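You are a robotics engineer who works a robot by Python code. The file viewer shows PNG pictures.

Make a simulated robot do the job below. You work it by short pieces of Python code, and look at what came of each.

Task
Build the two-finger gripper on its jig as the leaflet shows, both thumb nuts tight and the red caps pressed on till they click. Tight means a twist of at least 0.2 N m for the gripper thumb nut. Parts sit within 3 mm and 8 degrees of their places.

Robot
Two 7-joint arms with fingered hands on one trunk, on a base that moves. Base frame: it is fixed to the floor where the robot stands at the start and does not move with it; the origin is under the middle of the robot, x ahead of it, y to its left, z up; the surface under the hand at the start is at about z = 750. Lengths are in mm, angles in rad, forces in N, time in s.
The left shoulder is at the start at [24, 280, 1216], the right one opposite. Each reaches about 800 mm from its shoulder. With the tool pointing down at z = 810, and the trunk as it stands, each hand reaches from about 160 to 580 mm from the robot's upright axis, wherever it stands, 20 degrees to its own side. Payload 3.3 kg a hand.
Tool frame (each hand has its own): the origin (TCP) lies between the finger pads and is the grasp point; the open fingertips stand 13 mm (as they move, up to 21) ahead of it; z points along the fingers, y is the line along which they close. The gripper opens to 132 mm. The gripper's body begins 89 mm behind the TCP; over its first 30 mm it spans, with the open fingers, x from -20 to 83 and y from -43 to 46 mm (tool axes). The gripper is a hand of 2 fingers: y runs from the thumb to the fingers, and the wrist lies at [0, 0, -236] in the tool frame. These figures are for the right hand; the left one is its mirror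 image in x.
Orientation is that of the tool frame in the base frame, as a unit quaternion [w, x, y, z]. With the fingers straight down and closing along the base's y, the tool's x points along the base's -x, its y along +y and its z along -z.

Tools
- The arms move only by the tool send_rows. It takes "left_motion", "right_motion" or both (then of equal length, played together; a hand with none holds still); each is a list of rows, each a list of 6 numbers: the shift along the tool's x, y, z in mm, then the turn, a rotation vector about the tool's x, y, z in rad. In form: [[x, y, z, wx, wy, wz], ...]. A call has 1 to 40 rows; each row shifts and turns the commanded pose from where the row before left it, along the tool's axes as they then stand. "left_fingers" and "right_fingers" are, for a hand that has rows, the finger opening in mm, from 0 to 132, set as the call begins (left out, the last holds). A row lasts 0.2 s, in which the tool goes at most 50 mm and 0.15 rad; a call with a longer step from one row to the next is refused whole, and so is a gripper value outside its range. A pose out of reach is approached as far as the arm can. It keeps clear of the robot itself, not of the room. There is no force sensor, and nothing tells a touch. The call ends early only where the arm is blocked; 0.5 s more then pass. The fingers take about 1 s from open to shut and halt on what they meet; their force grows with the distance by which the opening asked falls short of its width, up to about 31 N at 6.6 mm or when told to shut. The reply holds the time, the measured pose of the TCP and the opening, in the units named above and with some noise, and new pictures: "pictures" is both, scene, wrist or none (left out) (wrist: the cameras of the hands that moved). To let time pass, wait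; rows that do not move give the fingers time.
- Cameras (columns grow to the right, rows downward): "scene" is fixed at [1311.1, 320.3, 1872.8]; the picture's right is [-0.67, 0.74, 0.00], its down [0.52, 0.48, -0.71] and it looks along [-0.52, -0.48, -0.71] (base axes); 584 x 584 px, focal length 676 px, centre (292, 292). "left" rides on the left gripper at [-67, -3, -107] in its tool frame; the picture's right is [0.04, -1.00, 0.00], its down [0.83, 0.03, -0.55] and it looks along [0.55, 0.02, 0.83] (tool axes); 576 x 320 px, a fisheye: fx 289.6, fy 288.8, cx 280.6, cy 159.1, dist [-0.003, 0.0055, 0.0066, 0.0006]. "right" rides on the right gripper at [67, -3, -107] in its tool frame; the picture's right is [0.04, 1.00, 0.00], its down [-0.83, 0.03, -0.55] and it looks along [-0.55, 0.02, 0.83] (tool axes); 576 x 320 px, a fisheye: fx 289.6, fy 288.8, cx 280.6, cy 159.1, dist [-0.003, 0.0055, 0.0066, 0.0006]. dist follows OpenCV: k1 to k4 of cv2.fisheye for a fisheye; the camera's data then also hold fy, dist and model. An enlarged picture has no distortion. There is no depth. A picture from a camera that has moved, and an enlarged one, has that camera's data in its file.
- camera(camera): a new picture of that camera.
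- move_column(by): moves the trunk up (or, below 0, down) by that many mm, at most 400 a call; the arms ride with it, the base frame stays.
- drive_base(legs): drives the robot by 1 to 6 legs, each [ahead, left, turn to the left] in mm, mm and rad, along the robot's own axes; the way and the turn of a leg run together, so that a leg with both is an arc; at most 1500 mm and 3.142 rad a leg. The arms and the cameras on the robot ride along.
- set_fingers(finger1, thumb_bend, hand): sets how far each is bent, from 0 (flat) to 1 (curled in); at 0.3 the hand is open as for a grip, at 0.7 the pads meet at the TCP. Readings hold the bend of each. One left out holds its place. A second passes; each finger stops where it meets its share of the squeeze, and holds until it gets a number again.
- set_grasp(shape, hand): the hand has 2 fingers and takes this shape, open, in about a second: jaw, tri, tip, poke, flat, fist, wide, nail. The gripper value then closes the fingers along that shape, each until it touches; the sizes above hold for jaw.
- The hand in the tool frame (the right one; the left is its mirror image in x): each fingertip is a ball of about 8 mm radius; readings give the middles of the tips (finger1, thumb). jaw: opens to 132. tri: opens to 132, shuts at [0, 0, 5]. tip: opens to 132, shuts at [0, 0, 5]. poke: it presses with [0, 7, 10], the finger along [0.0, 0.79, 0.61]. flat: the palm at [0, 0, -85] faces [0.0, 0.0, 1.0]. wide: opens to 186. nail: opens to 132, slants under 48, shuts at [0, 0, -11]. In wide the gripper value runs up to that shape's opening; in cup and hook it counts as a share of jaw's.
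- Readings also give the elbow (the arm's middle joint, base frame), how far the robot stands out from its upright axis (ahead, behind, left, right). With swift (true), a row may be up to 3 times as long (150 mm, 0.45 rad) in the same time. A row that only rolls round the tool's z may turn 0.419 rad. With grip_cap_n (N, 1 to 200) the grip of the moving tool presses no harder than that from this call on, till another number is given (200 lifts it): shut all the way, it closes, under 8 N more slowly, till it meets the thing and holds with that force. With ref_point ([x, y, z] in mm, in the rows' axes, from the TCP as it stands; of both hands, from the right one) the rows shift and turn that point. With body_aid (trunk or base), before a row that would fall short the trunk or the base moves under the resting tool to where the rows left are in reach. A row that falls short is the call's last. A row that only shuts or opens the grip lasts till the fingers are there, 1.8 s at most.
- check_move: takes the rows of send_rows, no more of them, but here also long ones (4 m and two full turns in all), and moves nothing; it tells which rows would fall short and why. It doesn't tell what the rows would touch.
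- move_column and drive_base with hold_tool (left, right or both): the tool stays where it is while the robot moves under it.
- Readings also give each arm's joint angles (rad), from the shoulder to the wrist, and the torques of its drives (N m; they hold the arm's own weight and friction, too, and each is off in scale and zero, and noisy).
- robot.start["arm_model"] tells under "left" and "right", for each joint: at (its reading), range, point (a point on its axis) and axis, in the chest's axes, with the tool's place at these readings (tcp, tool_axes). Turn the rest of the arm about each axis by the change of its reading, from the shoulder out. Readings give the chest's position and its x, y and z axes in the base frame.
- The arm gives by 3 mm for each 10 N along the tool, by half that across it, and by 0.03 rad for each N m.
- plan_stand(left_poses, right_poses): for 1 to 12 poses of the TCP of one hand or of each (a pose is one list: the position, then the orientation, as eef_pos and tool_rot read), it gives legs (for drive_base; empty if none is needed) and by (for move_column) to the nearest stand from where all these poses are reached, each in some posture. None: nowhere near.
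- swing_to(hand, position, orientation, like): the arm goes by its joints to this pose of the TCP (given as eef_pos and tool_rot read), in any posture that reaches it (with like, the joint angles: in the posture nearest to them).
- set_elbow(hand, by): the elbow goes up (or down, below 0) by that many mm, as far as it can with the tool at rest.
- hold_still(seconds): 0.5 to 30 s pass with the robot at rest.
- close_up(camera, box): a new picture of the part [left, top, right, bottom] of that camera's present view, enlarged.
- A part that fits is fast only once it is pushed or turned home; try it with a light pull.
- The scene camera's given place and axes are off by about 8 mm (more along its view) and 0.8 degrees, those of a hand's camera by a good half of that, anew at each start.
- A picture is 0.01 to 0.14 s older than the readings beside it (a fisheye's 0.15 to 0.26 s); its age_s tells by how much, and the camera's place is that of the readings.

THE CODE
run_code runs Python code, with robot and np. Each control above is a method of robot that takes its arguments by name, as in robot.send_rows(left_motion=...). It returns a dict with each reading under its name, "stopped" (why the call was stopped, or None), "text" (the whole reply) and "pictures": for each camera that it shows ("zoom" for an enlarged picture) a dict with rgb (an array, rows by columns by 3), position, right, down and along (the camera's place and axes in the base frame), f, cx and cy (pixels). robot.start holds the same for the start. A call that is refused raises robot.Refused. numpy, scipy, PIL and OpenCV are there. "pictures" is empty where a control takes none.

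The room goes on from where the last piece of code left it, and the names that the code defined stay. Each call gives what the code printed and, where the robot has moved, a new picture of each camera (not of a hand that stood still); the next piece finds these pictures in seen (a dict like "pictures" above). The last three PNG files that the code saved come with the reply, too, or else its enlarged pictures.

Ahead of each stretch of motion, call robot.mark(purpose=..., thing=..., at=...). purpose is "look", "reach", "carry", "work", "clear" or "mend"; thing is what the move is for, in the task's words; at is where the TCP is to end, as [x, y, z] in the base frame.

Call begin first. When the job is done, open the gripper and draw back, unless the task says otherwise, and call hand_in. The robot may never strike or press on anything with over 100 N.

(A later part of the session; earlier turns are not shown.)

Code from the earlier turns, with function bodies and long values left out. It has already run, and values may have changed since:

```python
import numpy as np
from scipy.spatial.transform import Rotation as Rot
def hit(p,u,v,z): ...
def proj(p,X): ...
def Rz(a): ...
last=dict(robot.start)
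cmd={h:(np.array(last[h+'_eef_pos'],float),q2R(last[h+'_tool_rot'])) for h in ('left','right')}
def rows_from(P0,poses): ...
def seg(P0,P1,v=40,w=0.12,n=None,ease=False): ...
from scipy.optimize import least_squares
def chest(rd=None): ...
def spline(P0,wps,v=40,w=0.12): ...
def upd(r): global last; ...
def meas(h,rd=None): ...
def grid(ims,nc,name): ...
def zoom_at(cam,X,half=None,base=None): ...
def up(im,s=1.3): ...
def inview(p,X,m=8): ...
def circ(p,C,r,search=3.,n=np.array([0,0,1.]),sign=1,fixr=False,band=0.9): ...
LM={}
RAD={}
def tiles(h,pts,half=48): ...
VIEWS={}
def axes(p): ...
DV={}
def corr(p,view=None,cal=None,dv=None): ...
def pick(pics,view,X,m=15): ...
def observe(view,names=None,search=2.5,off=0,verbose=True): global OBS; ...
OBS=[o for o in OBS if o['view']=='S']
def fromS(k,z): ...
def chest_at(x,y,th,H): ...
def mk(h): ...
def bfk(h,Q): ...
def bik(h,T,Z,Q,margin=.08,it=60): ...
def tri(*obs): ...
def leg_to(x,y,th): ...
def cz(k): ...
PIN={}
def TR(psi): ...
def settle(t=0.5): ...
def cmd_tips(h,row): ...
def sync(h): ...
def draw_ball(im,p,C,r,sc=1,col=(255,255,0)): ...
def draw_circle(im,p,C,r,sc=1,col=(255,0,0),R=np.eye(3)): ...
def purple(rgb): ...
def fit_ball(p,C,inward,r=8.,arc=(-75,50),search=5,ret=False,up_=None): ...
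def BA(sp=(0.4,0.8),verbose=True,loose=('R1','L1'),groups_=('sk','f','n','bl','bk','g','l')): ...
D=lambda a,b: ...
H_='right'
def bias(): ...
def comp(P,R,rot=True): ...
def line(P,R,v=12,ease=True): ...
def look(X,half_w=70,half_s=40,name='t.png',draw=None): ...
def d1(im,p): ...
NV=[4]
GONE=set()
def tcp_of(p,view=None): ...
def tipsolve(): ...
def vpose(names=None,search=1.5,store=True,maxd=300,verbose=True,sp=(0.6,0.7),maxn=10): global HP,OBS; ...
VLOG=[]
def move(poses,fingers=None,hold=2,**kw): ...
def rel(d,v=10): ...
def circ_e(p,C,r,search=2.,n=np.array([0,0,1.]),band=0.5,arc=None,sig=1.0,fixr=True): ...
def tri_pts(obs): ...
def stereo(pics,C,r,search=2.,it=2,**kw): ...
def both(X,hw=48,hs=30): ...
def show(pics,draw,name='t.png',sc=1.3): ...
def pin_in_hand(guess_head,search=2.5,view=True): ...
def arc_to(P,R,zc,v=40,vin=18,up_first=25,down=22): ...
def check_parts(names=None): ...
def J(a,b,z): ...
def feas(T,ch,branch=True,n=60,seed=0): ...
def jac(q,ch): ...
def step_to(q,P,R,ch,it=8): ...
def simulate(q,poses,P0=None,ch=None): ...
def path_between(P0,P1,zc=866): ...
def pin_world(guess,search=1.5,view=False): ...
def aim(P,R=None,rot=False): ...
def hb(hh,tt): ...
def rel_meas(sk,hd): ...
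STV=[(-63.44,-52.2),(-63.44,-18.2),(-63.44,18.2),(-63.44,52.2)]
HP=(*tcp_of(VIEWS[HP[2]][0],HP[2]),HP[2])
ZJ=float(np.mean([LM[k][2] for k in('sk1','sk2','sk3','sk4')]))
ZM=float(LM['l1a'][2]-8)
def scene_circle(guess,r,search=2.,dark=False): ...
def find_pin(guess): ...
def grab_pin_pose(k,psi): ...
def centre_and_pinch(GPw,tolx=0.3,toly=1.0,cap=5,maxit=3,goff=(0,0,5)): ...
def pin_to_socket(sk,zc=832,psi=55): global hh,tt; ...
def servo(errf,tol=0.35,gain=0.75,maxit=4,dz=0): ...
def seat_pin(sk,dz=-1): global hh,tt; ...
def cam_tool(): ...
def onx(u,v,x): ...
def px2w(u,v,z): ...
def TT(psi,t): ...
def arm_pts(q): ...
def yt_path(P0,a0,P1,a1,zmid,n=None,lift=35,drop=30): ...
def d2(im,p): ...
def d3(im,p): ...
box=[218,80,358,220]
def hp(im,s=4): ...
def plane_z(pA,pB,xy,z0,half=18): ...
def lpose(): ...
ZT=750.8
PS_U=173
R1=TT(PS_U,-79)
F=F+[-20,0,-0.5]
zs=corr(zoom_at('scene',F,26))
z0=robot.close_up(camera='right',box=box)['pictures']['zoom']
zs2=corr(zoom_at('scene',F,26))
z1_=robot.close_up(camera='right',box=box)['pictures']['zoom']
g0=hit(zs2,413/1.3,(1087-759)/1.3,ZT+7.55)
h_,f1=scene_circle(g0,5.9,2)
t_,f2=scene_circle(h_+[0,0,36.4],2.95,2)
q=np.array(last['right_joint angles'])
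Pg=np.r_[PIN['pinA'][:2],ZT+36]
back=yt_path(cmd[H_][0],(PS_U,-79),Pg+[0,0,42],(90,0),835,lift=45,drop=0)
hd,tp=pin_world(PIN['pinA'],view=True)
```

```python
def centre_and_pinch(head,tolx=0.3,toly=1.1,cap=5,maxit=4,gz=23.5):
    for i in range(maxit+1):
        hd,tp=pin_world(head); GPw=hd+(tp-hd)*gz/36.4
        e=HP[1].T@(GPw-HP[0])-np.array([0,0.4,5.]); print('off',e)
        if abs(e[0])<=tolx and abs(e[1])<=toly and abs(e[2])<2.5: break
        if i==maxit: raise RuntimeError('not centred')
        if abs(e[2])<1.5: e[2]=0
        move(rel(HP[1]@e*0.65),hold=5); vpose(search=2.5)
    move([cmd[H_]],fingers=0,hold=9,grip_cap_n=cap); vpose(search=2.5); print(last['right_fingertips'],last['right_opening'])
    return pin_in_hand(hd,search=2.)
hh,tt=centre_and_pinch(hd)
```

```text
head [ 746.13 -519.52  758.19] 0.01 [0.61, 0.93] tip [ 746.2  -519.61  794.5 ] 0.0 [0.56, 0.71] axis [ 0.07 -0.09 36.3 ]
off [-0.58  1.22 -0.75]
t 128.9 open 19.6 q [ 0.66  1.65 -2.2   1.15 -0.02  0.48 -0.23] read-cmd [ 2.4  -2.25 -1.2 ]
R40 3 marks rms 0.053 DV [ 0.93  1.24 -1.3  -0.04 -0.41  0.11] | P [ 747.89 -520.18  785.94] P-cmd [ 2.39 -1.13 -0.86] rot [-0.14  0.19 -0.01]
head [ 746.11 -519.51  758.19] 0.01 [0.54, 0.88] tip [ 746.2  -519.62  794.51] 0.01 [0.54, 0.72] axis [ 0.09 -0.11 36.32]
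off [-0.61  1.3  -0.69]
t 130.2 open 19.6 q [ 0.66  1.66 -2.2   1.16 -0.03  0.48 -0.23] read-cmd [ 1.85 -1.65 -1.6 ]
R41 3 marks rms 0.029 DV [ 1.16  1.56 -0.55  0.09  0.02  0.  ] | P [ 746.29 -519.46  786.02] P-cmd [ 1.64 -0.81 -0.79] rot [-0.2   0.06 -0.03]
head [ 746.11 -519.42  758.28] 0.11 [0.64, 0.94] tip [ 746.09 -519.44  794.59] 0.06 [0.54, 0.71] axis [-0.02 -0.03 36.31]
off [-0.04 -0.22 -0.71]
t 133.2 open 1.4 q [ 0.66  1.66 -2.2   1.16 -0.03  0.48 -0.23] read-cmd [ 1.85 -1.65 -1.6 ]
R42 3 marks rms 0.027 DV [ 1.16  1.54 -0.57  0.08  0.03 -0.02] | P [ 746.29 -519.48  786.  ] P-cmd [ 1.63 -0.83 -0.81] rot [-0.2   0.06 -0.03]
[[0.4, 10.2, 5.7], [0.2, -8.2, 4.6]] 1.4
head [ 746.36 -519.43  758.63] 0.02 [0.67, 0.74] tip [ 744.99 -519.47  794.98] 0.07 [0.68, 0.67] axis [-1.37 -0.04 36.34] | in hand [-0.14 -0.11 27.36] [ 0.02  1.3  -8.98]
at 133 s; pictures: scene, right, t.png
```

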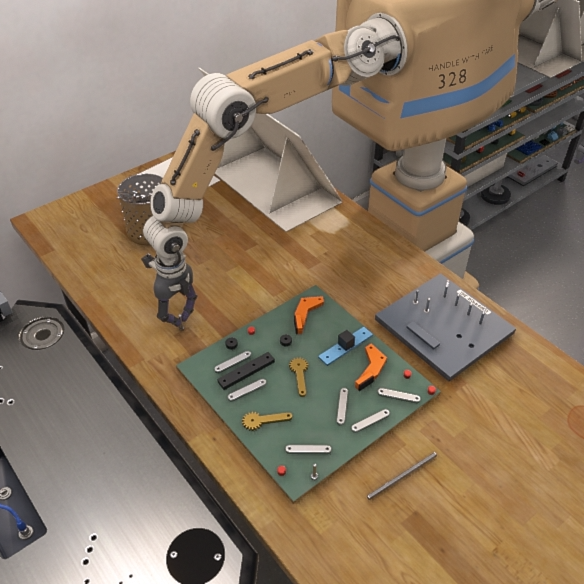

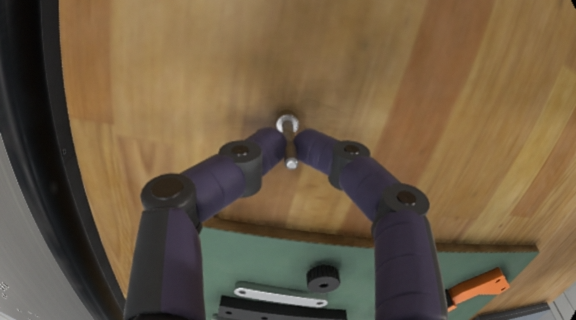

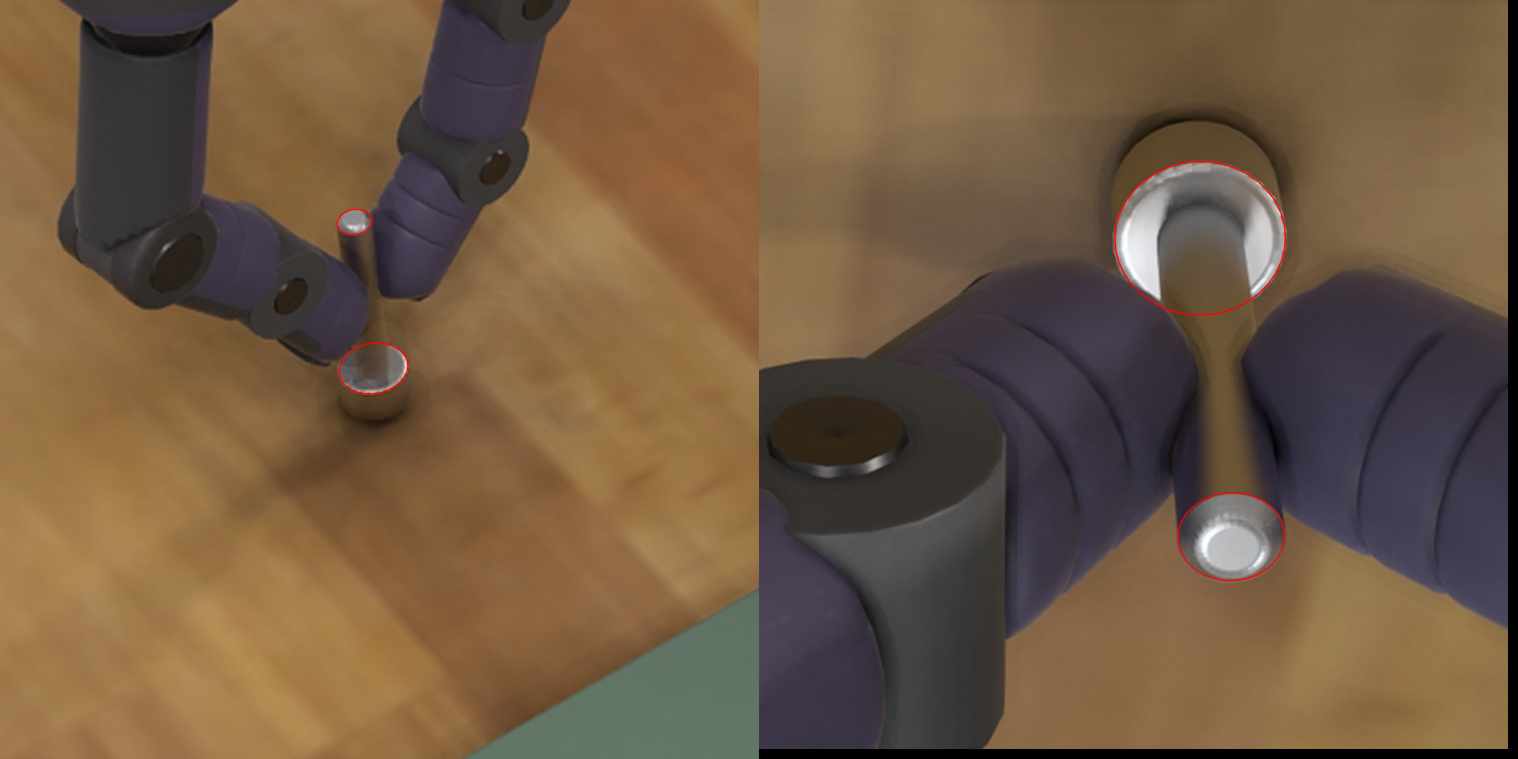

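```python
e=pin_to_socket('sk3',zc=840)
ims=[]
for i,(a_,b_) in enumerate(STV):
    for zz_,r_ in ([(ZJ+50,2.0)] if i in(0,3) else [(ZJ+32.1,2.95)]):
        X=J(a_,b_,zz_); pics=both(X,hw=24,hs=20)
        if not inview(pics[1],X): print(i,'not in view'); continue
        C,e_,f_=stereo(pics,X,r_,1.2); print(i,C-X,e_,f_,[round(float(circ_e(p,C,r_,.4,fixr=False)[1]),2) for p in pics])
        for p in pics:
            im=np.asarray(p['rgb']).copy(); draw_circle(im,p,C,r_); u,v=proj(p,C).astype(int); u=np.clip(u,150,420);v=np.clip(v,150,420); ims.append(im[v-150:v+150,u-150:u+150])
grid(ims,4,'t2.png')
```

```text
t 140.7 open 0.1 q [ 1.35  0.56 -1.78  1.45 -1.2  -0.16  1.32] read-cmd [ 1.89  1.5  -1.97]
R43 3 marks rms 0.031 DV [-0.87  0.71  0.71 -0.19  0.06  0.36] | P [368.59 -51.51 807.3 ] P-cmd [ 0.18  0.49 -1.47] rot [ 0.01  0.17 -0.07]
head [369.01 -51.74 779.1 ] 0.1 [0.78, 0.79] tip [367.85 -51.06 815.46] 0.11 [0.72, 0.69] axis [-1.16  0.67 36.36] | in hand [-0.1  -0.54 28.2 ] [ 0.07  0.89 -8.16]
head bottom - socket [0.41 0.21 1.19]
0 not in view
1 not in view
2 [-0.11  0.24 -0.13] 0.16 [0.69, 0.89] [2.96, 3.0]
3 [ 0.34 -0.27  0.28] 0.51 [0.4, 1.0] [1.87, 1.97]
at 141 s; pictures: scene, right, t.png, t2.png
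```

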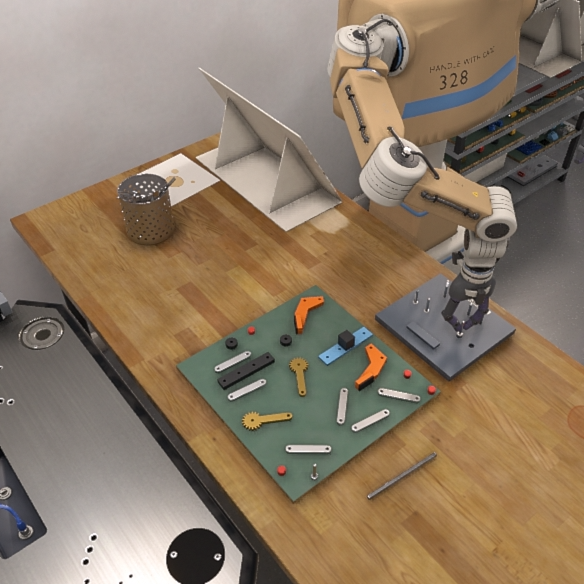

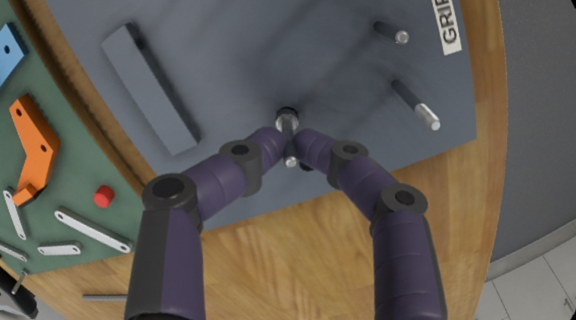

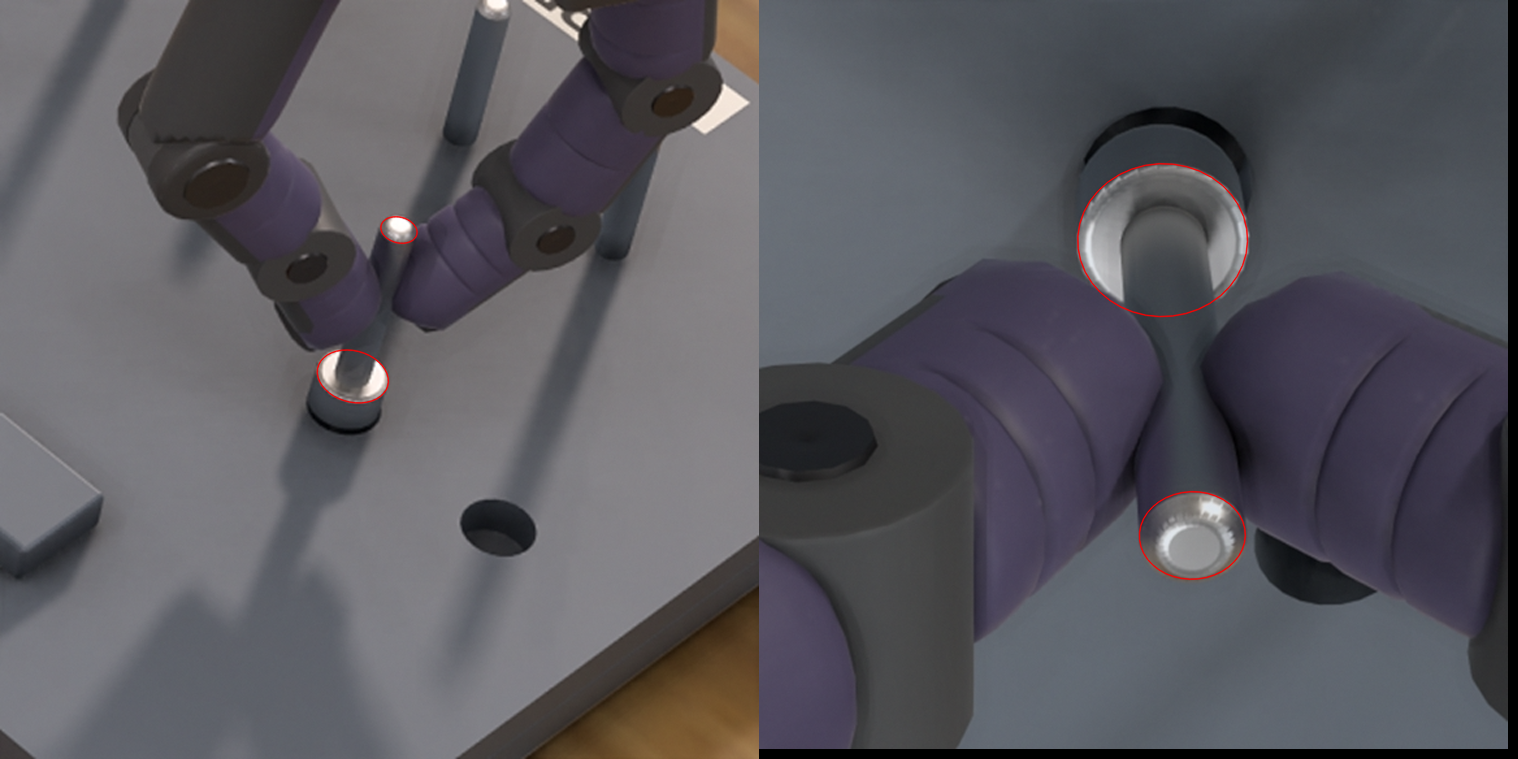

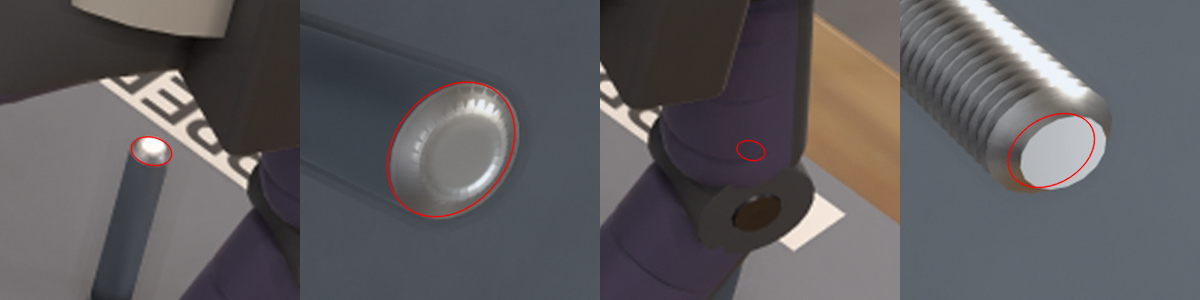

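```python
hz=(HP[0]+HP[1]@hh)[2]
move(spline(cmd[H_],[(cmd[H_][0]+[-0.35,-0.1,-2.5],cmd[H_][1]),(cmd[H_][0]+[-0.35,-0.1,ZJ-0.2-hz-2.0],cmd[H_][1])],v=2.2),hold=4); vpose()
h2,t2=pin_in_hand(HP[0]+HP[1]@hh,search=2.5); print((HP[0]+HP[1]@h2)-LM['sk3'])
```

```text
t 142.6 open 0.1 q [ 1.32  0.55 -1.79  1.43 -1.19 -0.17  1.31] read-cmd [ 0.14 -0.4  -1.57]
R44 4 marks rms 0.04 DV [-1.71 -0.52  0.51 -0.01  1.2  -0.65] | P [367.36 -51.93 798.09] P-cmd [-0.7   0.18 -0.28] rot [0.09 0.18 0.01]
head [368.44 -52.02 770.8 ] 0.08 [0.69, 0.75] tip [366.29 -51.36 806.85] 0.08 [0.69, 0.67] axis [-2.16  0.66 36.06] | in hand [-0.56 -1.04 27.29] [ 0.15  1.24 -8.76]
[-0.38  0.05 -0.11]
at 143 s; pictures: scene, right, t.png
```

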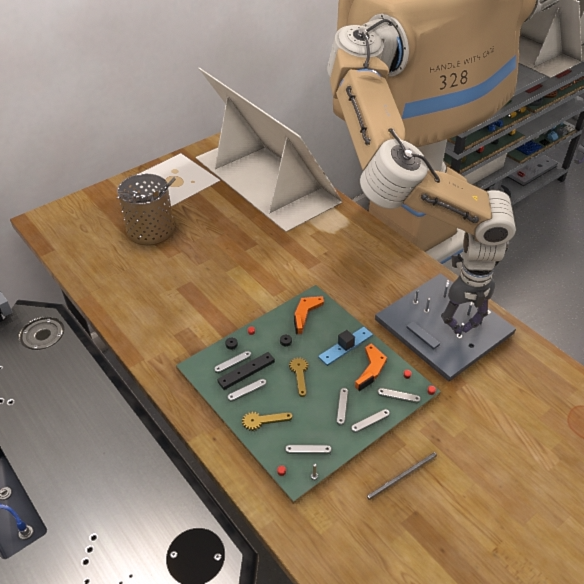

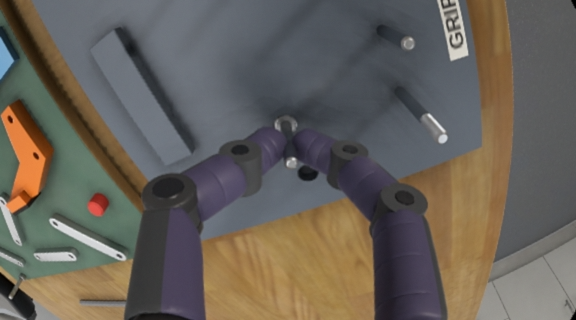

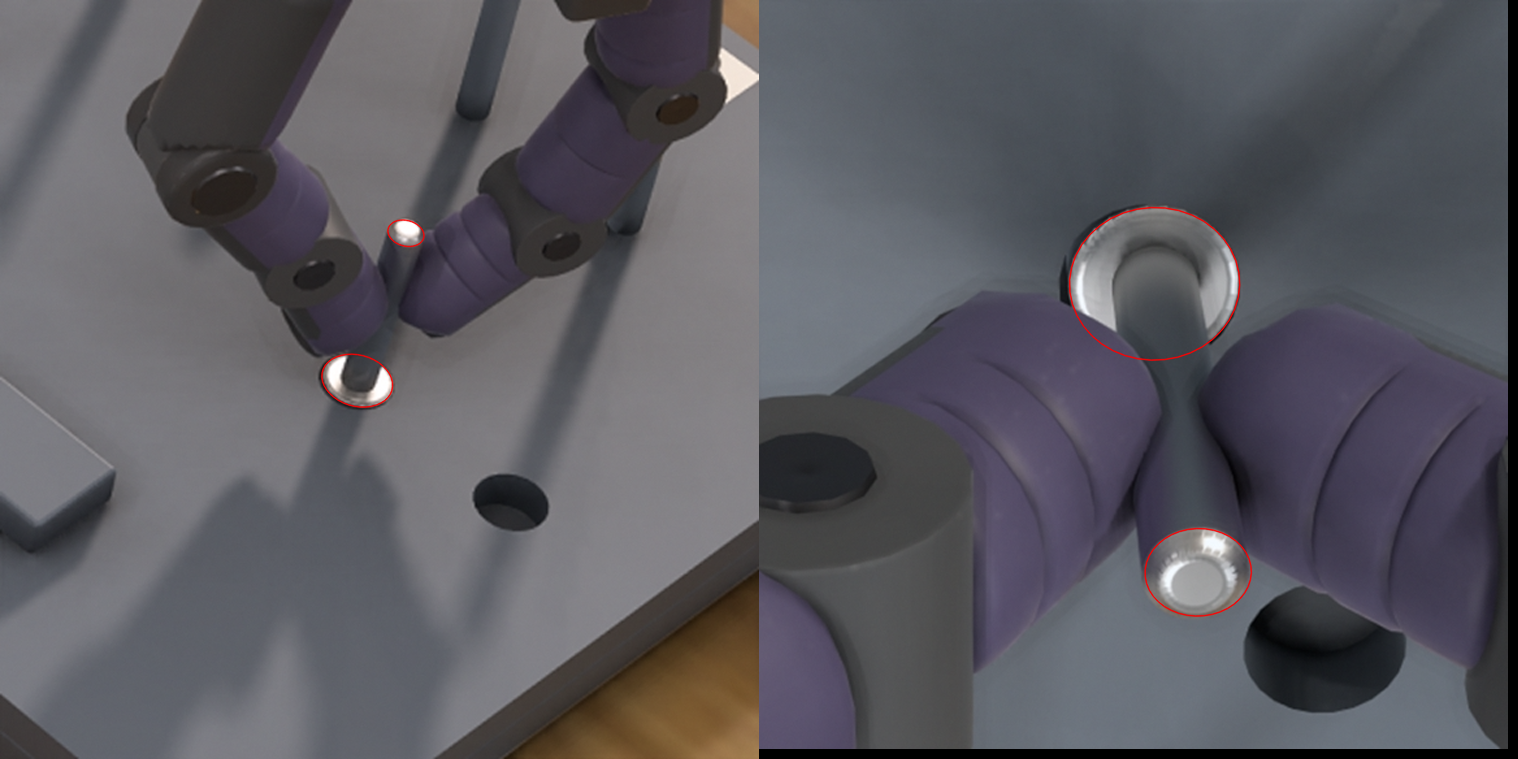

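```python
robot.mark(purpose='clear',thing='pin',at=[float(x) for x in cmd[H_][0]+[0,0,45]])
move([cmd[H_]],fingers=20,hold=1); GONE.add('sk3')
vpose(); hd,tp=pin_world(LM['sk3']+[0,0,-.3]); print(hd-LM['sk3'],tp-LM['sk3'])
PIN['pinD']=find_pin(PIN['pinD'])
fw=np.array([np.cos(1.403),np.sin(1.403),0]); lf=np.array([-fw[1],fw[0],0])
def link_pose(k): 
    a,b=LM[k+'a'],LM[k+'b']; return (a+b)/2,np.degrees(np.arctan2(*(b-a)[[1,0]]))
for i in range(1,7): print(i,link_pose('l%d'%i))
def tour(q,P0,stops,ch,zc=850):
    for n,P1 in stops:
        o,w,mm=simulate(q,path_between(P0,P1,zc),P0,ch); q=o[-1]; P0=P1; print('    ',n,q,round(w,1),round(mm,2))
    return q,P0
for dl,dH in((170,-60),(190,-45),(210,-30),(230,-20)):
    ch=(chest()[0]+fw*dl+lf*6+[0,0,dH],chest()[1]); P0=(cmd[H_][0]+fw*dl+[0,0,60+dH],cmd[H_][1]); q,_,_=step_to(np.array(last['right_joint angles']),*P0,ch,20); print(dl,dH)
    tour(q,P0,[('pinD',(np.r_[PIN['pinD'][:2],799],TR(40))),('sk4',(LM['sk4']+[0,0,28],TR(55))),('l6',(link_pose('l6')[0]+[0,0,6],TR(132))),('Lout',(J(-31.7,67,783),TR(16))),('l4',(link_pose('l4')[0]+[0,0,6],TR(-18))),('Lin',(J(-31.7,33,783),TR(16)))],ch)
```

```text
t 143.8 open 21.1 q [ 1.32  0.55 -1.79  1.43 -1.18 -0.17  1.31] read-cmd [ 0.04 -0.2  -1.97]
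R45 3 marks rms 0.067 DV [-1.25  0.17  0.9   0.01 -0.37  1.36] | P [367.04 -52.05 797.14] P-cmd [-1.02  0.06 -1.23] rot [-0.02  0.23 -0.  ]
head [368.88 -52.11 770.75] 0.05 [0.82, 0.86] tip [368.84 -52.16 806.76] 0.04 [0.75, 0.69] axis [-0.04 -0.05 36.02]
[ 0.06 -0.04 -0.17] [ 0.02 -0.09 35.85]
[826.78 -63.36 770.37] 0.8611111111111112 [826.89 -63.37 806.77] 0.7222222222222222
1 (array([ 742.82, -360.6 ,  770.81]), np.float64(-14.04376959709618))
2 (array([ 773.59, -288.14,  770.8 ]), np.float64(-16.781773191942513))
3 (array([ 675.11, -122.89,  770.8 ]), np.float64(34.15233132883732))
4 (array([664.67, -61.32, 770.8 ]), np.float64(-18.131148322115383))
5 (array([579.78, -56.13, 770.8 ]), np.float64(118.14004713604476))
6 (array([ 792.62, -108.22,  770.8 ]), np.float64(-48.29858709630608))
170 -60
     pinD [ 1.09  0.88 -2.57  0.03 -0.6   1.25  0.69] 33.0 0.0
     sk4 [ 1.19 -0.11 -2.41  0.03 -1.47  0.83  0.65] 158.5 0.0
     l6 [ 1.06  1.12 -1.22  0.25 -1.32  0.07 -1.81] 162.3 0.0
     Lout [ 1.33  0.67 -1.8   2.23 -1.38 -0.39  2.66] 0.0 0.0
     l4 [ 1.37  1.41 -1.84  1.52 -1.1  -0.01  1.82] 0.0 0.0
     Lin [ 1.32  0.66 -1.85  2.36 -1.4  -0.46  2.81] 2.0 0.0
190 -45
     pinD [ 1.26  1.   -2.48  0.3  -0.72  0.97  0.55] 0.0 0.07
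     sk4 [ 1.29  0.81 -1.74  2.26 -1.4  -0.4   1.87] 0.0 0.0
     l6 [ 1.16  1.32 -1.79  0.79 -1.03  0.35 -1.33] 0.0 0.0
     Lout [ 1.27  0.67 -1.82  2.26 -1.38 -0.47  2.69] 0.0 0.0
     l4 [ 1.32  1.44 -1.86  1.56 -1.02 -0.03  1.82] 0.0 0.0
     Lin [ 1.7   0.33 -2.57  2.38 -0.73 -0.54  2.86] 5.9 0.0
210 -30
     pinD [ 1.19  1.04 -2.31  0.3  -0.8   0.88  0.42] 0.0 0.11
     sk4 [ 1.21  0.82 -1.75  2.29 -1.39 -0.49  1.89] 0.0 0.0
     l6 [ 1.08  1.37 -1.79  0.86 -0.93  0.36 -1.28] 0.0 0.0
     Lout [ 1.2   0.66 -1.85  2.27 -1.36 -0.56  2.71] 0.0 0.0
     l4 [ 1.26  1.48 -1.89  1.59 -0.94 -0.04  1.82] 0.0 0.0
     Lin [ 1.61  0.32 -2.57  2.38 -0.75 -0.63  2.88] 10.9 0.0
230 -20
     pinD [ 1.15  1.09 -2.14  0.35 -0.89  0.76  0.3 ] 0.0 0.13
     sk4 [ 1.17  0.82 -1.79  2.32 -1.37 -0.56  1.92] 0.0 0.01
     l6 [ 1.03  1.41 -1.83  0.94 -0.83  0.37 -1.23] 0.0 0.01
     Lout [ 1.58  0.36 -2.54  2.31 -0.75 -0.59  2.81] 27.5 0.0
     l4 [ 1.8   1.48 -2.57  1.64 -0.79 -0.03  1.85] 1.5 0.0
     Lin [ 1.52  0.31 -2.57  2.4  -0.78 -0.72  2.92] 16.9 0.0
at 144 s; pictures: scene, right, 1040_zoom.png, 1041_zoom.png, 1042_zoom.png
```

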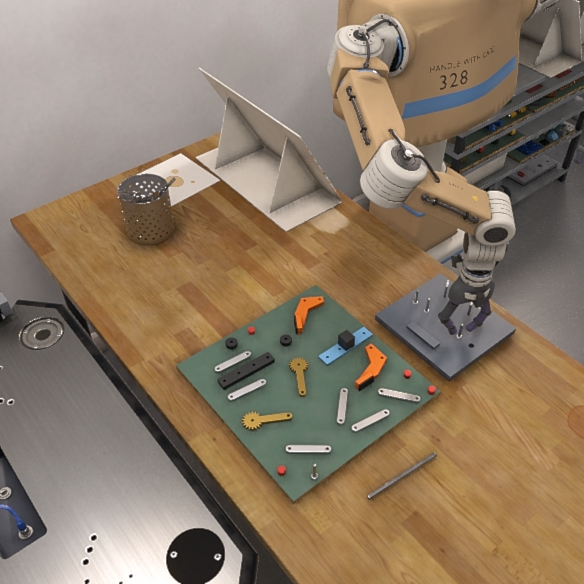

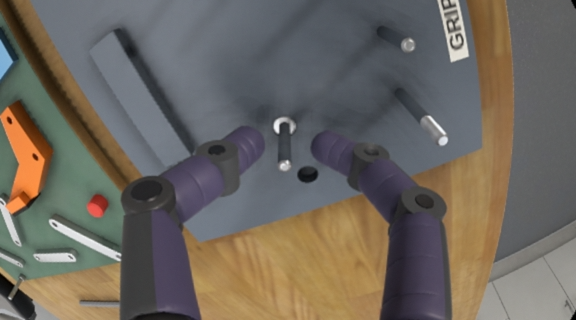

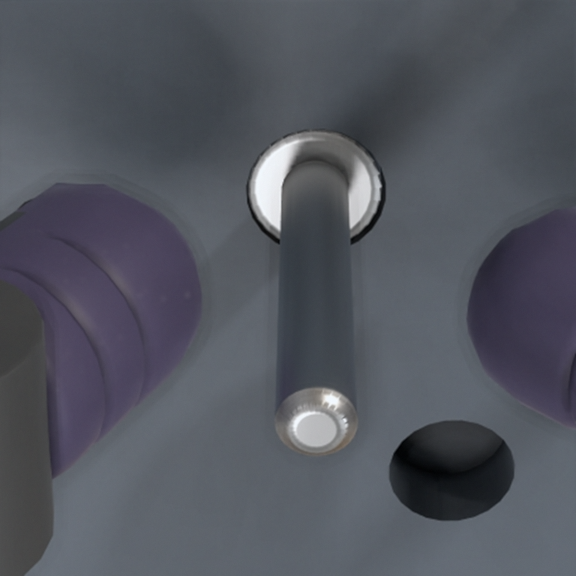

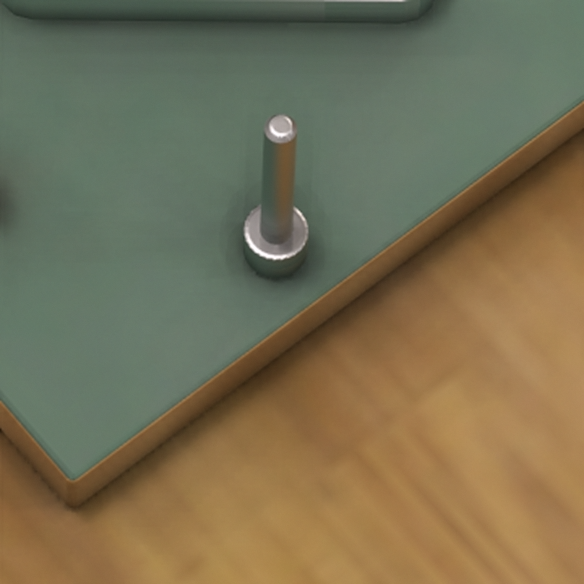

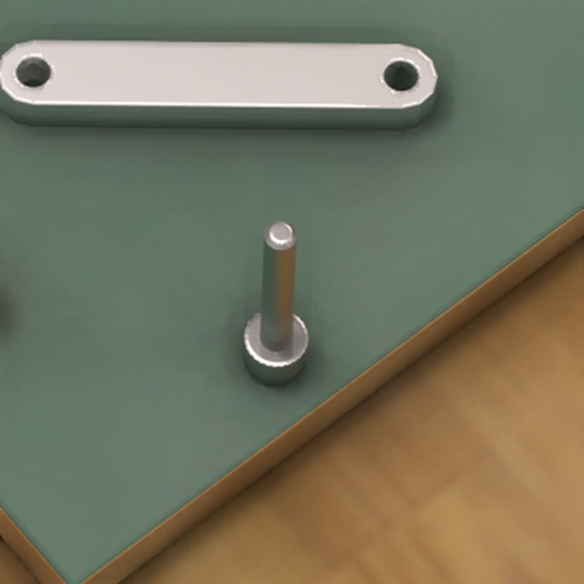

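```python
for dl,dH,t in((140,-15,14),(155,0,12),(155,-15,10),(170,0,10)):
    ch=(chest()[0]+fw*dl+lf*6+[0,0,dH],chest()[1]); P0=(cmd[H_][0]+fw*dl+[0,0,50+dH],cmd[H_][1]); q,_,_=step_to(np.array(last['right_joint angles']),*P0,ch,20); print(dl,dH,t)
    tour(q,P0,[('pinD',(np.r_[PIN['pinD'][:2],799],TT(28,t))),('sk4',(LM['sk4']+[0,0,28],TT(45,t))),('l6',(link_pose('l6')[0]+[0,0,6],TR(-48))),('Lout',(J(-31.7,67,783),TR(16))),('l4',(link_pose('l4')[0]+[0,0,6],TR(-18))),('Lin',(J(-31.7,33,783),TR(16))),('gearB',(np.array([798,-213,776.]),TR(-38))),('capD',(np.array([857,-114,776.]),TT(20,t+6)))],ch,845)
```

```text
140 -15 14
     pinD [ 1.2   1.14 -1.9   0.65 -0.78  0.27  0.64] 0.0 0.15
     sk4 [ 1.3   0.6  -1.93  2.11 -1.39 -0.67  2.17] 0.0 0.0
     l6 [ 1.1   0.96 -2.22  0.3  -0.76  0.81  2.04] 0.0 0.0
     Lout [ 1.16  0.66 -1.7   1.96 -1.33 -0.45  2.39] 0.0 0.02
     l4 [ 1.14  1.23 -1.68  1.26 -1.02  0.02  1.75] 0.0 0.02
     Lin [ 1.13  0.68 -1.73  2.09 -1.35 -0.52  2.5 ] 0.0 0.0
     gearB [ 0.93  1.35 -1.81  0.73 -0.81  0.5   1.67] 0.0 0.0
     capD [ 1.03  1.25 -1.88  0.77 -0.56  0.17  0.84] 0.0 0.33
155 0 12
     pinD [ 1.14  1.11 -1.92  0.58 -0.75  0.36  0.65] 0.0 0.18
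     sk4 [ 1.22  0.63 -1.89  2.1  -1.36 -0.7   2.11] 0.0 0.01
     l6 [ 1.03  0.98 -2.12  0.3  -0.76  0.76  2.  ] 0.0 0.01
     Lout [ 1.11  0.66 -1.71  1.97 -1.3  -0.51  2.38] 0.0 0.03
     l4 [ 1.08  1.25 -1.69  1.29 -0.96  0.01  1.76] 0.0 0.03
     Lin [ 1.07  0.68 -1.74  2.09 -1.33 -0.59  2.49] 0.0 0.01
     gearB [ 0.84  1.35 -1.82  0.75 -0.7   0.52  1.73] 0.0 0.0
     capD [ 0.95  1.21 -1.87  0.68 -0.53  0.25  0.85] 0.0 0.41
155 -15 10
     pinD [ 1.19  1.07 -1.95  0.47 -0.84  0.43  0.58] 0.0 0.15
     sk4 [ 1.26  0.66 -1.86  2.14 -1.39 -0.62  2.1 ] 0.0 0.0
     l6 [ 1.09  1.02 -2.03  0.35 -0.89  0.67  1.88] 0.0 0.0
     Lout [ 1.18  0.67 -1.75  2.02 -1.31 -0.47  2.44] 0.0 0.03
     l4 [ 1.16  1.28 -1.74  1.34 -0.99  0.01  1.78] 0.0 0.03
     Lin [ 1.14  0.68 -1.77  2.15 -1.34 -0.55  2.56] 0.0 0.01
     gearB [ 0.95  1.4  -1.88  0.82 -0.74  0.49  1.72] 0.0 0.0
     capD [ 1.02  1.22 -1.89  0.66 -0.61  0.3   0.8 ] 0.0 0.34
170 0 10
     pinD [ 1.13  1.13 -1.93  0.57 -0.77  0.4   0.62] 0.0 0.18
     sk4 [ 1.22  0.66 -1.89  2.14 -1.35 -0.69  2.11] 0.0 0.03
     l6 [ 1.03  1.07 -1.96  0.43 -0.85  0.61  1.89] 0.0 0.02
     Lout [ 1.16  0.66 -1.82  2.03 -1.25 -0.52  2.44] 0.0 0.09
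     l4 [ 1.16  1.3  -1.82  1.37 -0.9   0.01  1.8 ] 0.0 0.09
     Lin [ 1.12  0.67 -1.85  2.14 -1.27 -0.61  2.55] 0.0 0.07
     gearB [ 0.93  1.4  -1.99  0.85 -0.58  0.52  1.82] 0.0 0.06
     capD [ 0.99  1.23 -1.98  0.7  -0.49  0.32  0.89] 0.0 0.46
at 144 s; pictures: none, as the robot has not moved
```

```python
def drive(ahead,left=0.,turn=0.):
    b0=np.array(last['robot x, y, heading']); r=upd(robot.drive_base(legs=[[float(ahead),float(left),float(turn)]])); b1=np.array(last['robot x, y, heading'])
    M=Rz(np.degrees(b1[2]-b0[2])); P=np.r_[b1[:2],0]+M@(cmd[H_][0]-np.r_[b0[:2],0]); R=M@cmd[H_][1]
    sync(H_); print('base',b1,r['stopped'],'rigid',P,'sync',cmd[H_][0],np.degrees(Rot.from_matrix(cmd[H_][1]@R.T).as_rotvec()))
    if not r['stopped']: cmd[H_]=(P,cmd[H_][1])
    return r
Rg=TT(30,10); Pg=np.r_[PIN['pinD'][:2],ZM+31]-Rg@[0,0.4,5.]
robot.mark(purpose='reach',thing='pin',at=[float(x) for x in Pg])
move(rel([0,0,48],v=16),hold=0)
r=drive(170,6); print(r['text'][-300:])
ps=spline(cmd[H_],[(np.r_[Pg[:2]+[-50,12],846],Rg),(np.r_[Pg[:2],828],Rg)],v=45); ps+=seg(ps[-1],(Pg,Rg),v=9)
print(robot.check_move(right_motion=rows_from(cmd[H_],ps))['text'])
```

```text
t 145.0 open 21.1 q [ 1.44  0.59 -1.79  1.56 -1.27 -0.12  1.4 ] read-cmd [-0.26 -1.3  -2.47]
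base [  56.  -224.2    1.4] None rigid [390.95 122.29 846.37] sync [392.75 119.25 843.7 ] [0.1  0.11 0.29]
05]
right_elbow: [516.2, -28.2, 1214.7]
trunk travel left (down, up): [-539.0, 221.0]
robot x, y, heading: [56.0, -224.2, 1.397]
stands out: [497.0, 299.0, 340.0, 491.0]
chest position: [58.7, -221.4, 1257.3]
chest axes: [[0.1728, 0.9848, -0.0154], [-0.985, 0.1728, 0.0017], [0.0043, 0.0149, 0.9999]]
every row is in reach
right fingertips at the last pose, as now bent (base frame): [[819.0, -50.0, 791.0], [838.0, -83.0, 791.0]]
at 147 s; pictures: scene, right, left
```

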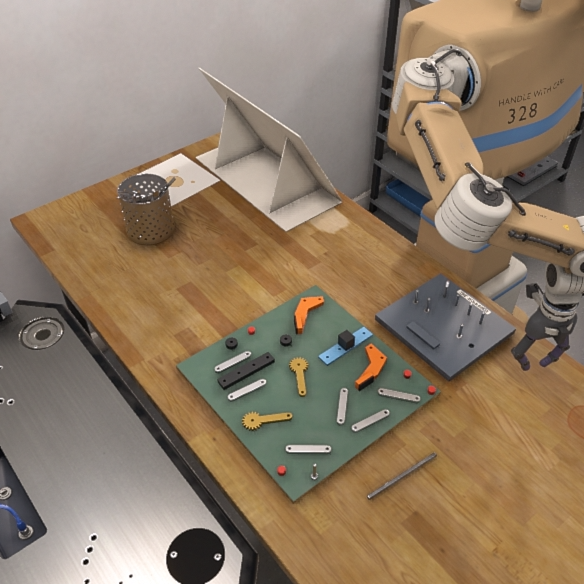

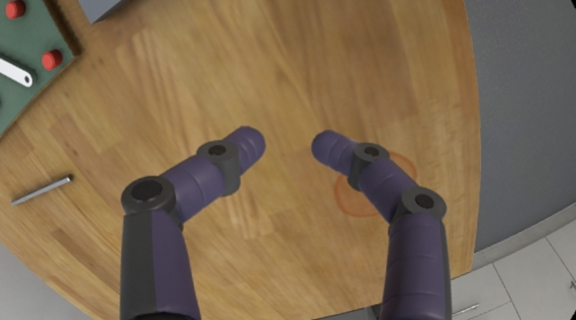

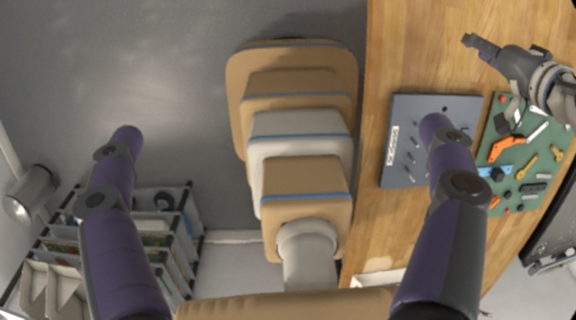

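```python
def drive(ahead,left=0.,turn=0.):
    r=upd(robot.drive_base(legs=[[float(ahead),float(left),float(turn)]])); sync(H_); print('base',last['robot x, y, heading'],r['stopped'],'sync',cmd[H_][0],'read',meas(H_)[0]); return r
sync(H_)
ps=spline(cmd[H_],[(np.r_[Pg[:2]+[-50,12],846],Rg),(np.r_[Pg[:2],828],Rg)],v=45); ps+=seg(ps[-1],(Pg,Rg),v=9)
move(ps,hold=6); vpose(search=3)
hd,tp=pin_world(PIN['pinD'],view=True); print(HP[1].T@(hd+(tp-hd)*23.5/36.4-HP[0]))
```

```text
t 151.9 open 21.1 q [ 1.18  1.2  -1.95  0.7  -0.76  0.35  0.62] read-cmd [-1.08 -0.26  0.26]
R46 1 marks rms 0.011 DV [ 0.2   0.6   0.    0.02 -0.01  0.01] | P [825.73 -64.   799.56] P-cmd [-0.55  0.15  0.82] rot [-0.09  0.21  0.03]
head [826.85 -63.57 770.28] 0.24 [0.82, 0.85] tip [826.86 -63.61 806.54] 0.18 [0.85, 0.82] axis [ 0.01 -0.04 36.26]
[-0.16 -0.22  5.98]
at 152 s; pictures: scene, right, t.png
```

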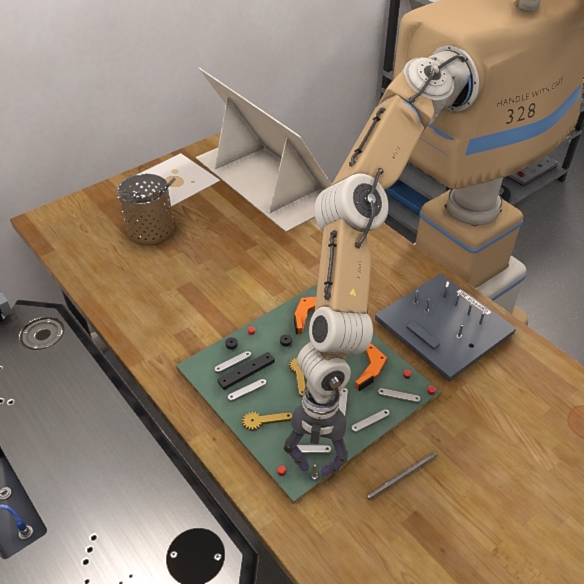

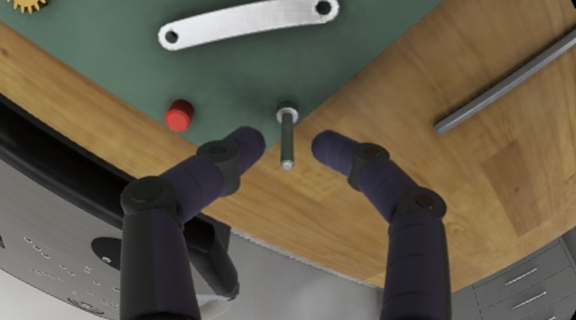

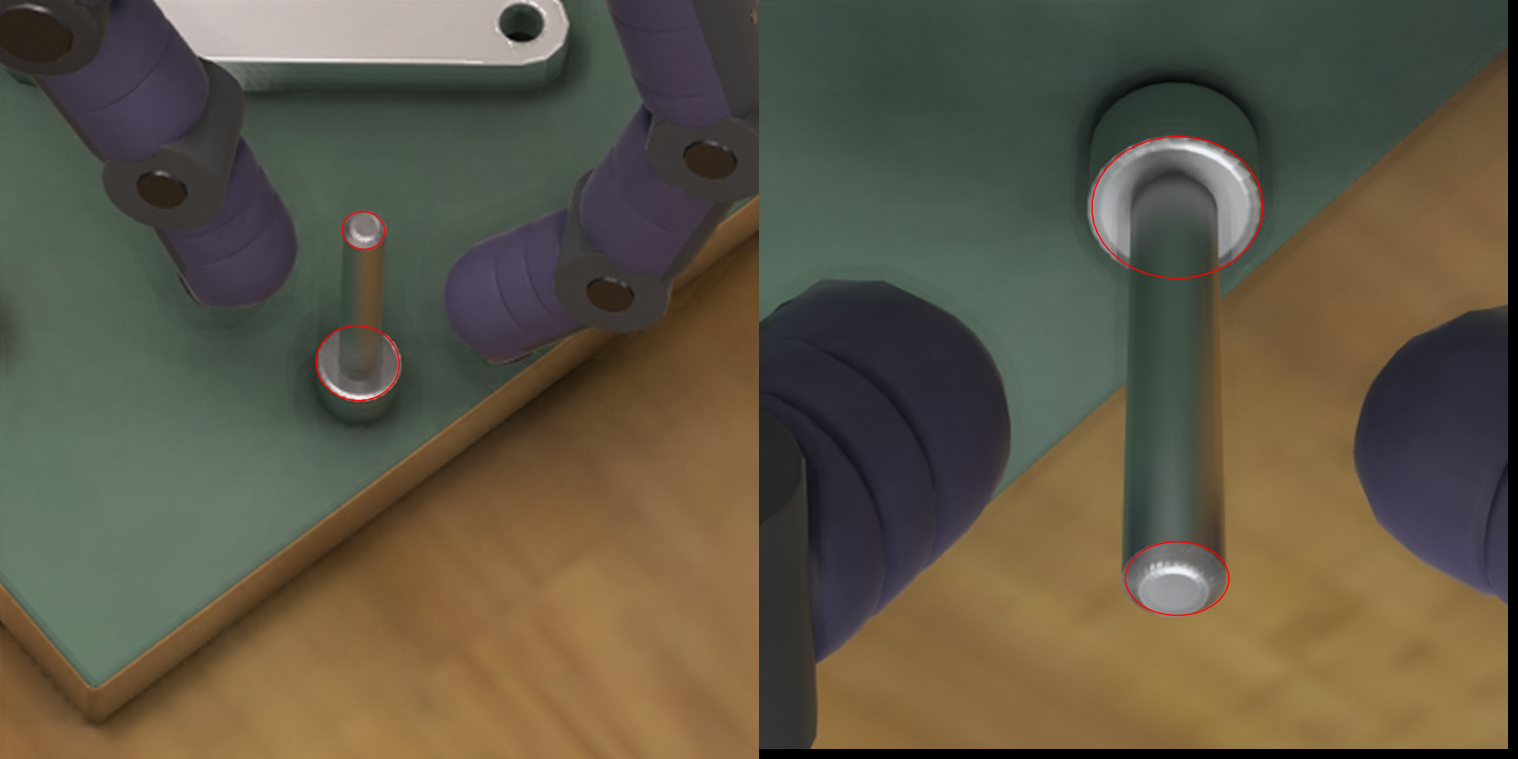

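```python
EDGE=set()
def add_edge(k,X,r): LM[k]=np.array(X,float); RAD[k]=r; EDGE.add(k); GONE.discard(k)
def observe(view,names=None,search=2.5,off=0,verbose=True):
    global OBS
    OBS=[o for o in OBS if o['view']!=view]; got=[]
    for k in (names or LM):
        C=LM[k]+off; p=pick(VIEWS[view],view,C)
        if p is None: continue
        if k in EDGE:
            C2,R_,rms,fr=circ_e(p,C,RAD[k],search=search); ok=fr>0.62
        else:
            C2,R_,rms,fr=circ(p,C,RAD[k],search=search); ok=fr>0.62 and abs(R_-RAD[k])<0.3
        if ok:
            d=C2-p['position']; OBS.append(dict(lm=k,view=view,dir=axes(p).T@d/np.linalg.norm(d),w=1.)); got.append(k)
    if verbose: print(view,len(got),got)
def vpose(names=None,search=2.5,maxd=300,verbose=True,sp=(1.0,0.6)):
    global OBS,HP
    NV[0]+=1; v='R%d'%NV[0]; base=robot.camera(camera='right')['pictures']['right']
    names=[k for k in (names or LM) if k not in GONE and np.linalg.norm(LM[k]-base['position'])<maxd and inview(base,LM[k],1)]
    VIEWS[v]=tiles('right',[LM[k] for k in names]) or [dict(base,hand='right',tcp=meas('right'))]
    def solve():
        os_=[o for o in OBS if o['view']==v]
        X=np.array([LM[o['lm']] for o in os_]).reshape(-1,3); Dd=np.array([o['dir'] for o in os_]).reshape(-1,3)
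        def f(d):
            c=corr(VIEWS[v][0],v,None,{v:d}); e=(X-c['position'])@axes(c); L=np.linalg.norm(e,axis=1)[:,None]
            return np.r_[((e-Dd*L)/0.06).ravel(),d[:3]/sp[0],d[3:]/sp[1]]
        o=least_squares(f,DV.get(v,np.zeros(6)),loss='soft_l1'); o=least_squares(f,o.x,loss='cauchy',f_scale=2); DV[v]=o.x
        return os_,np.linalg.norm(o.fun[:-6].reshape(-1,3),axis=1)*.06
    observe(v,names or ['sk1'],search=search,verbose=False); os_,er=solve()
    if len(os_)<len(names) or (len(er) and er.max()>.25):
        observe(v,names or ['sk1'],search=1.0,verbose=False); os_,er=solve()
    bad={o['lm'] for o,e in zip(os_,er) if e>.3}; OBS=[o for o in OBS if not(o['view']==v and o['lm'] in bad)]
    P,R=tcp_of(VIEWS[v][0],v)
    if verbose: print(v,' '.join('%s:%.2f'%(o['lm'],e) for o,e in zip(os_,er)),'| P',P,'P-cmd',P-cmd[H_][0],'rot',np.degrees(Rot.from_matrix(R@cmd[H_][1].T).as_rotvec()))
    VIEWS[v]=VIEWS[v][:1]
    HP=(P,R,v); VLOG.append((cmd[H_],(P,R),np.array(last['right_joint angles']),len(os_)))
    return HP
def tiles(h,pts,half=48):
    base=robot.camera(camera=h)['pictures'][h]; out=[]; todo=[np.asarray(X) for X in pts if inview(base,X,1)]
    while todo:
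        z=zoom_at(h,todo[0],half,base); z['hand']=h; z['tcp']=meas(h); out.append(z)
        todo=[X for X in todo[1:] if not inview(z,X,70)]
    return out
for i,(a_,b_) in enumerate(STV): add_edge('ts%d'%(i+1),J(a_,b_,ZJ+(50 if i in(0,3) else 32.05)),2.0 if i in(0,3) else 2.95)
add_edge('tDh',PIN['pinD'],5.9); add_edge('tDt',PIN['pinD']+[0,0,36.4],2.95)
vpose()
def pin_off(head):
    c=HP[0]+HP[1]@[0,0.4,5.]; d=np.r_[head[:2],head[2]+23.5]-c; ey=HP[1][:,1].copy(); ey[2]=0; ey/=np.linalg.norm(ey); ex=np.cross([0,0,1.],ey)
    return d,d@ex,d@ey
for i in range(5):
    d,ox,oy=pin_off(PIN['pinD']); print(d,round(ox,2),round(oy,2))
    if abs(ox)<=.3 and abs(oy)<=1.1: break
    d[2]=0; move(rel(d*.8),hold=5); vpose()
```

```text
R47 l6a:0.03 l6b:0.10 tDh:0.06 tDt:0.03 | P [825.33 -63.81 800.13] P-cmd [-0.95  0.33  1.39] rot [-0.1   0.21  0.05]
[ 0.97 -0.33 -1.34] -0.68 -0.77
t 153.2 open 21.1 q [ 1.18  1.2  -1.95  0.7  -0.76  0.35  0.62] read-cmd [-0.36 -0.2   0.66]
R48 l6a:0.02 l6b:0.10 tDh:0.06 tDt:0.05 | P [825.35 -63.85 800.25] P-cmd [-1.71  0.55  1.5 ] rot [-0.1   0.23  0.06]
[ 0.96 -0.28 -1.45] -0.68 -0.72
t 154.5 open 21.1 q [ 1.18  1.19 -1.96  0.68 -0.76  0.36  0.62] read-cmd [-0.53 -1.07  0.46]
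R49 l6a:0.04 l6b:0.08 tDh:0.02 tDt:0.05 | P [826.6  -64.02 800.73] P-cmd [-1.22  0.61  1.99] rot [-0.08  0.27  0.09]
[-0.3  -0.12 -1.94] 0.31 0.05
t 155.8 open 21.1 q [ 1.18  1.19 -1.96  0.68 -0.76  0.36  0.62] read-cmd [-0.29 -0.97  0.46]
R50 l6a:0.04 l6b:0.08 tDh:0.02 tDt:0.05 | P [826.58 -64.01 800.72] P-cmd [-1.01  0.72  1.97] rot [-0.09  0.27  0.09]
[-0.27 -0.13 -1.92] 0.3 0.02
at 156 s; pictures: scene, 1093_zoom.png, 1094_zoom.png, 1095_zoom.png
```

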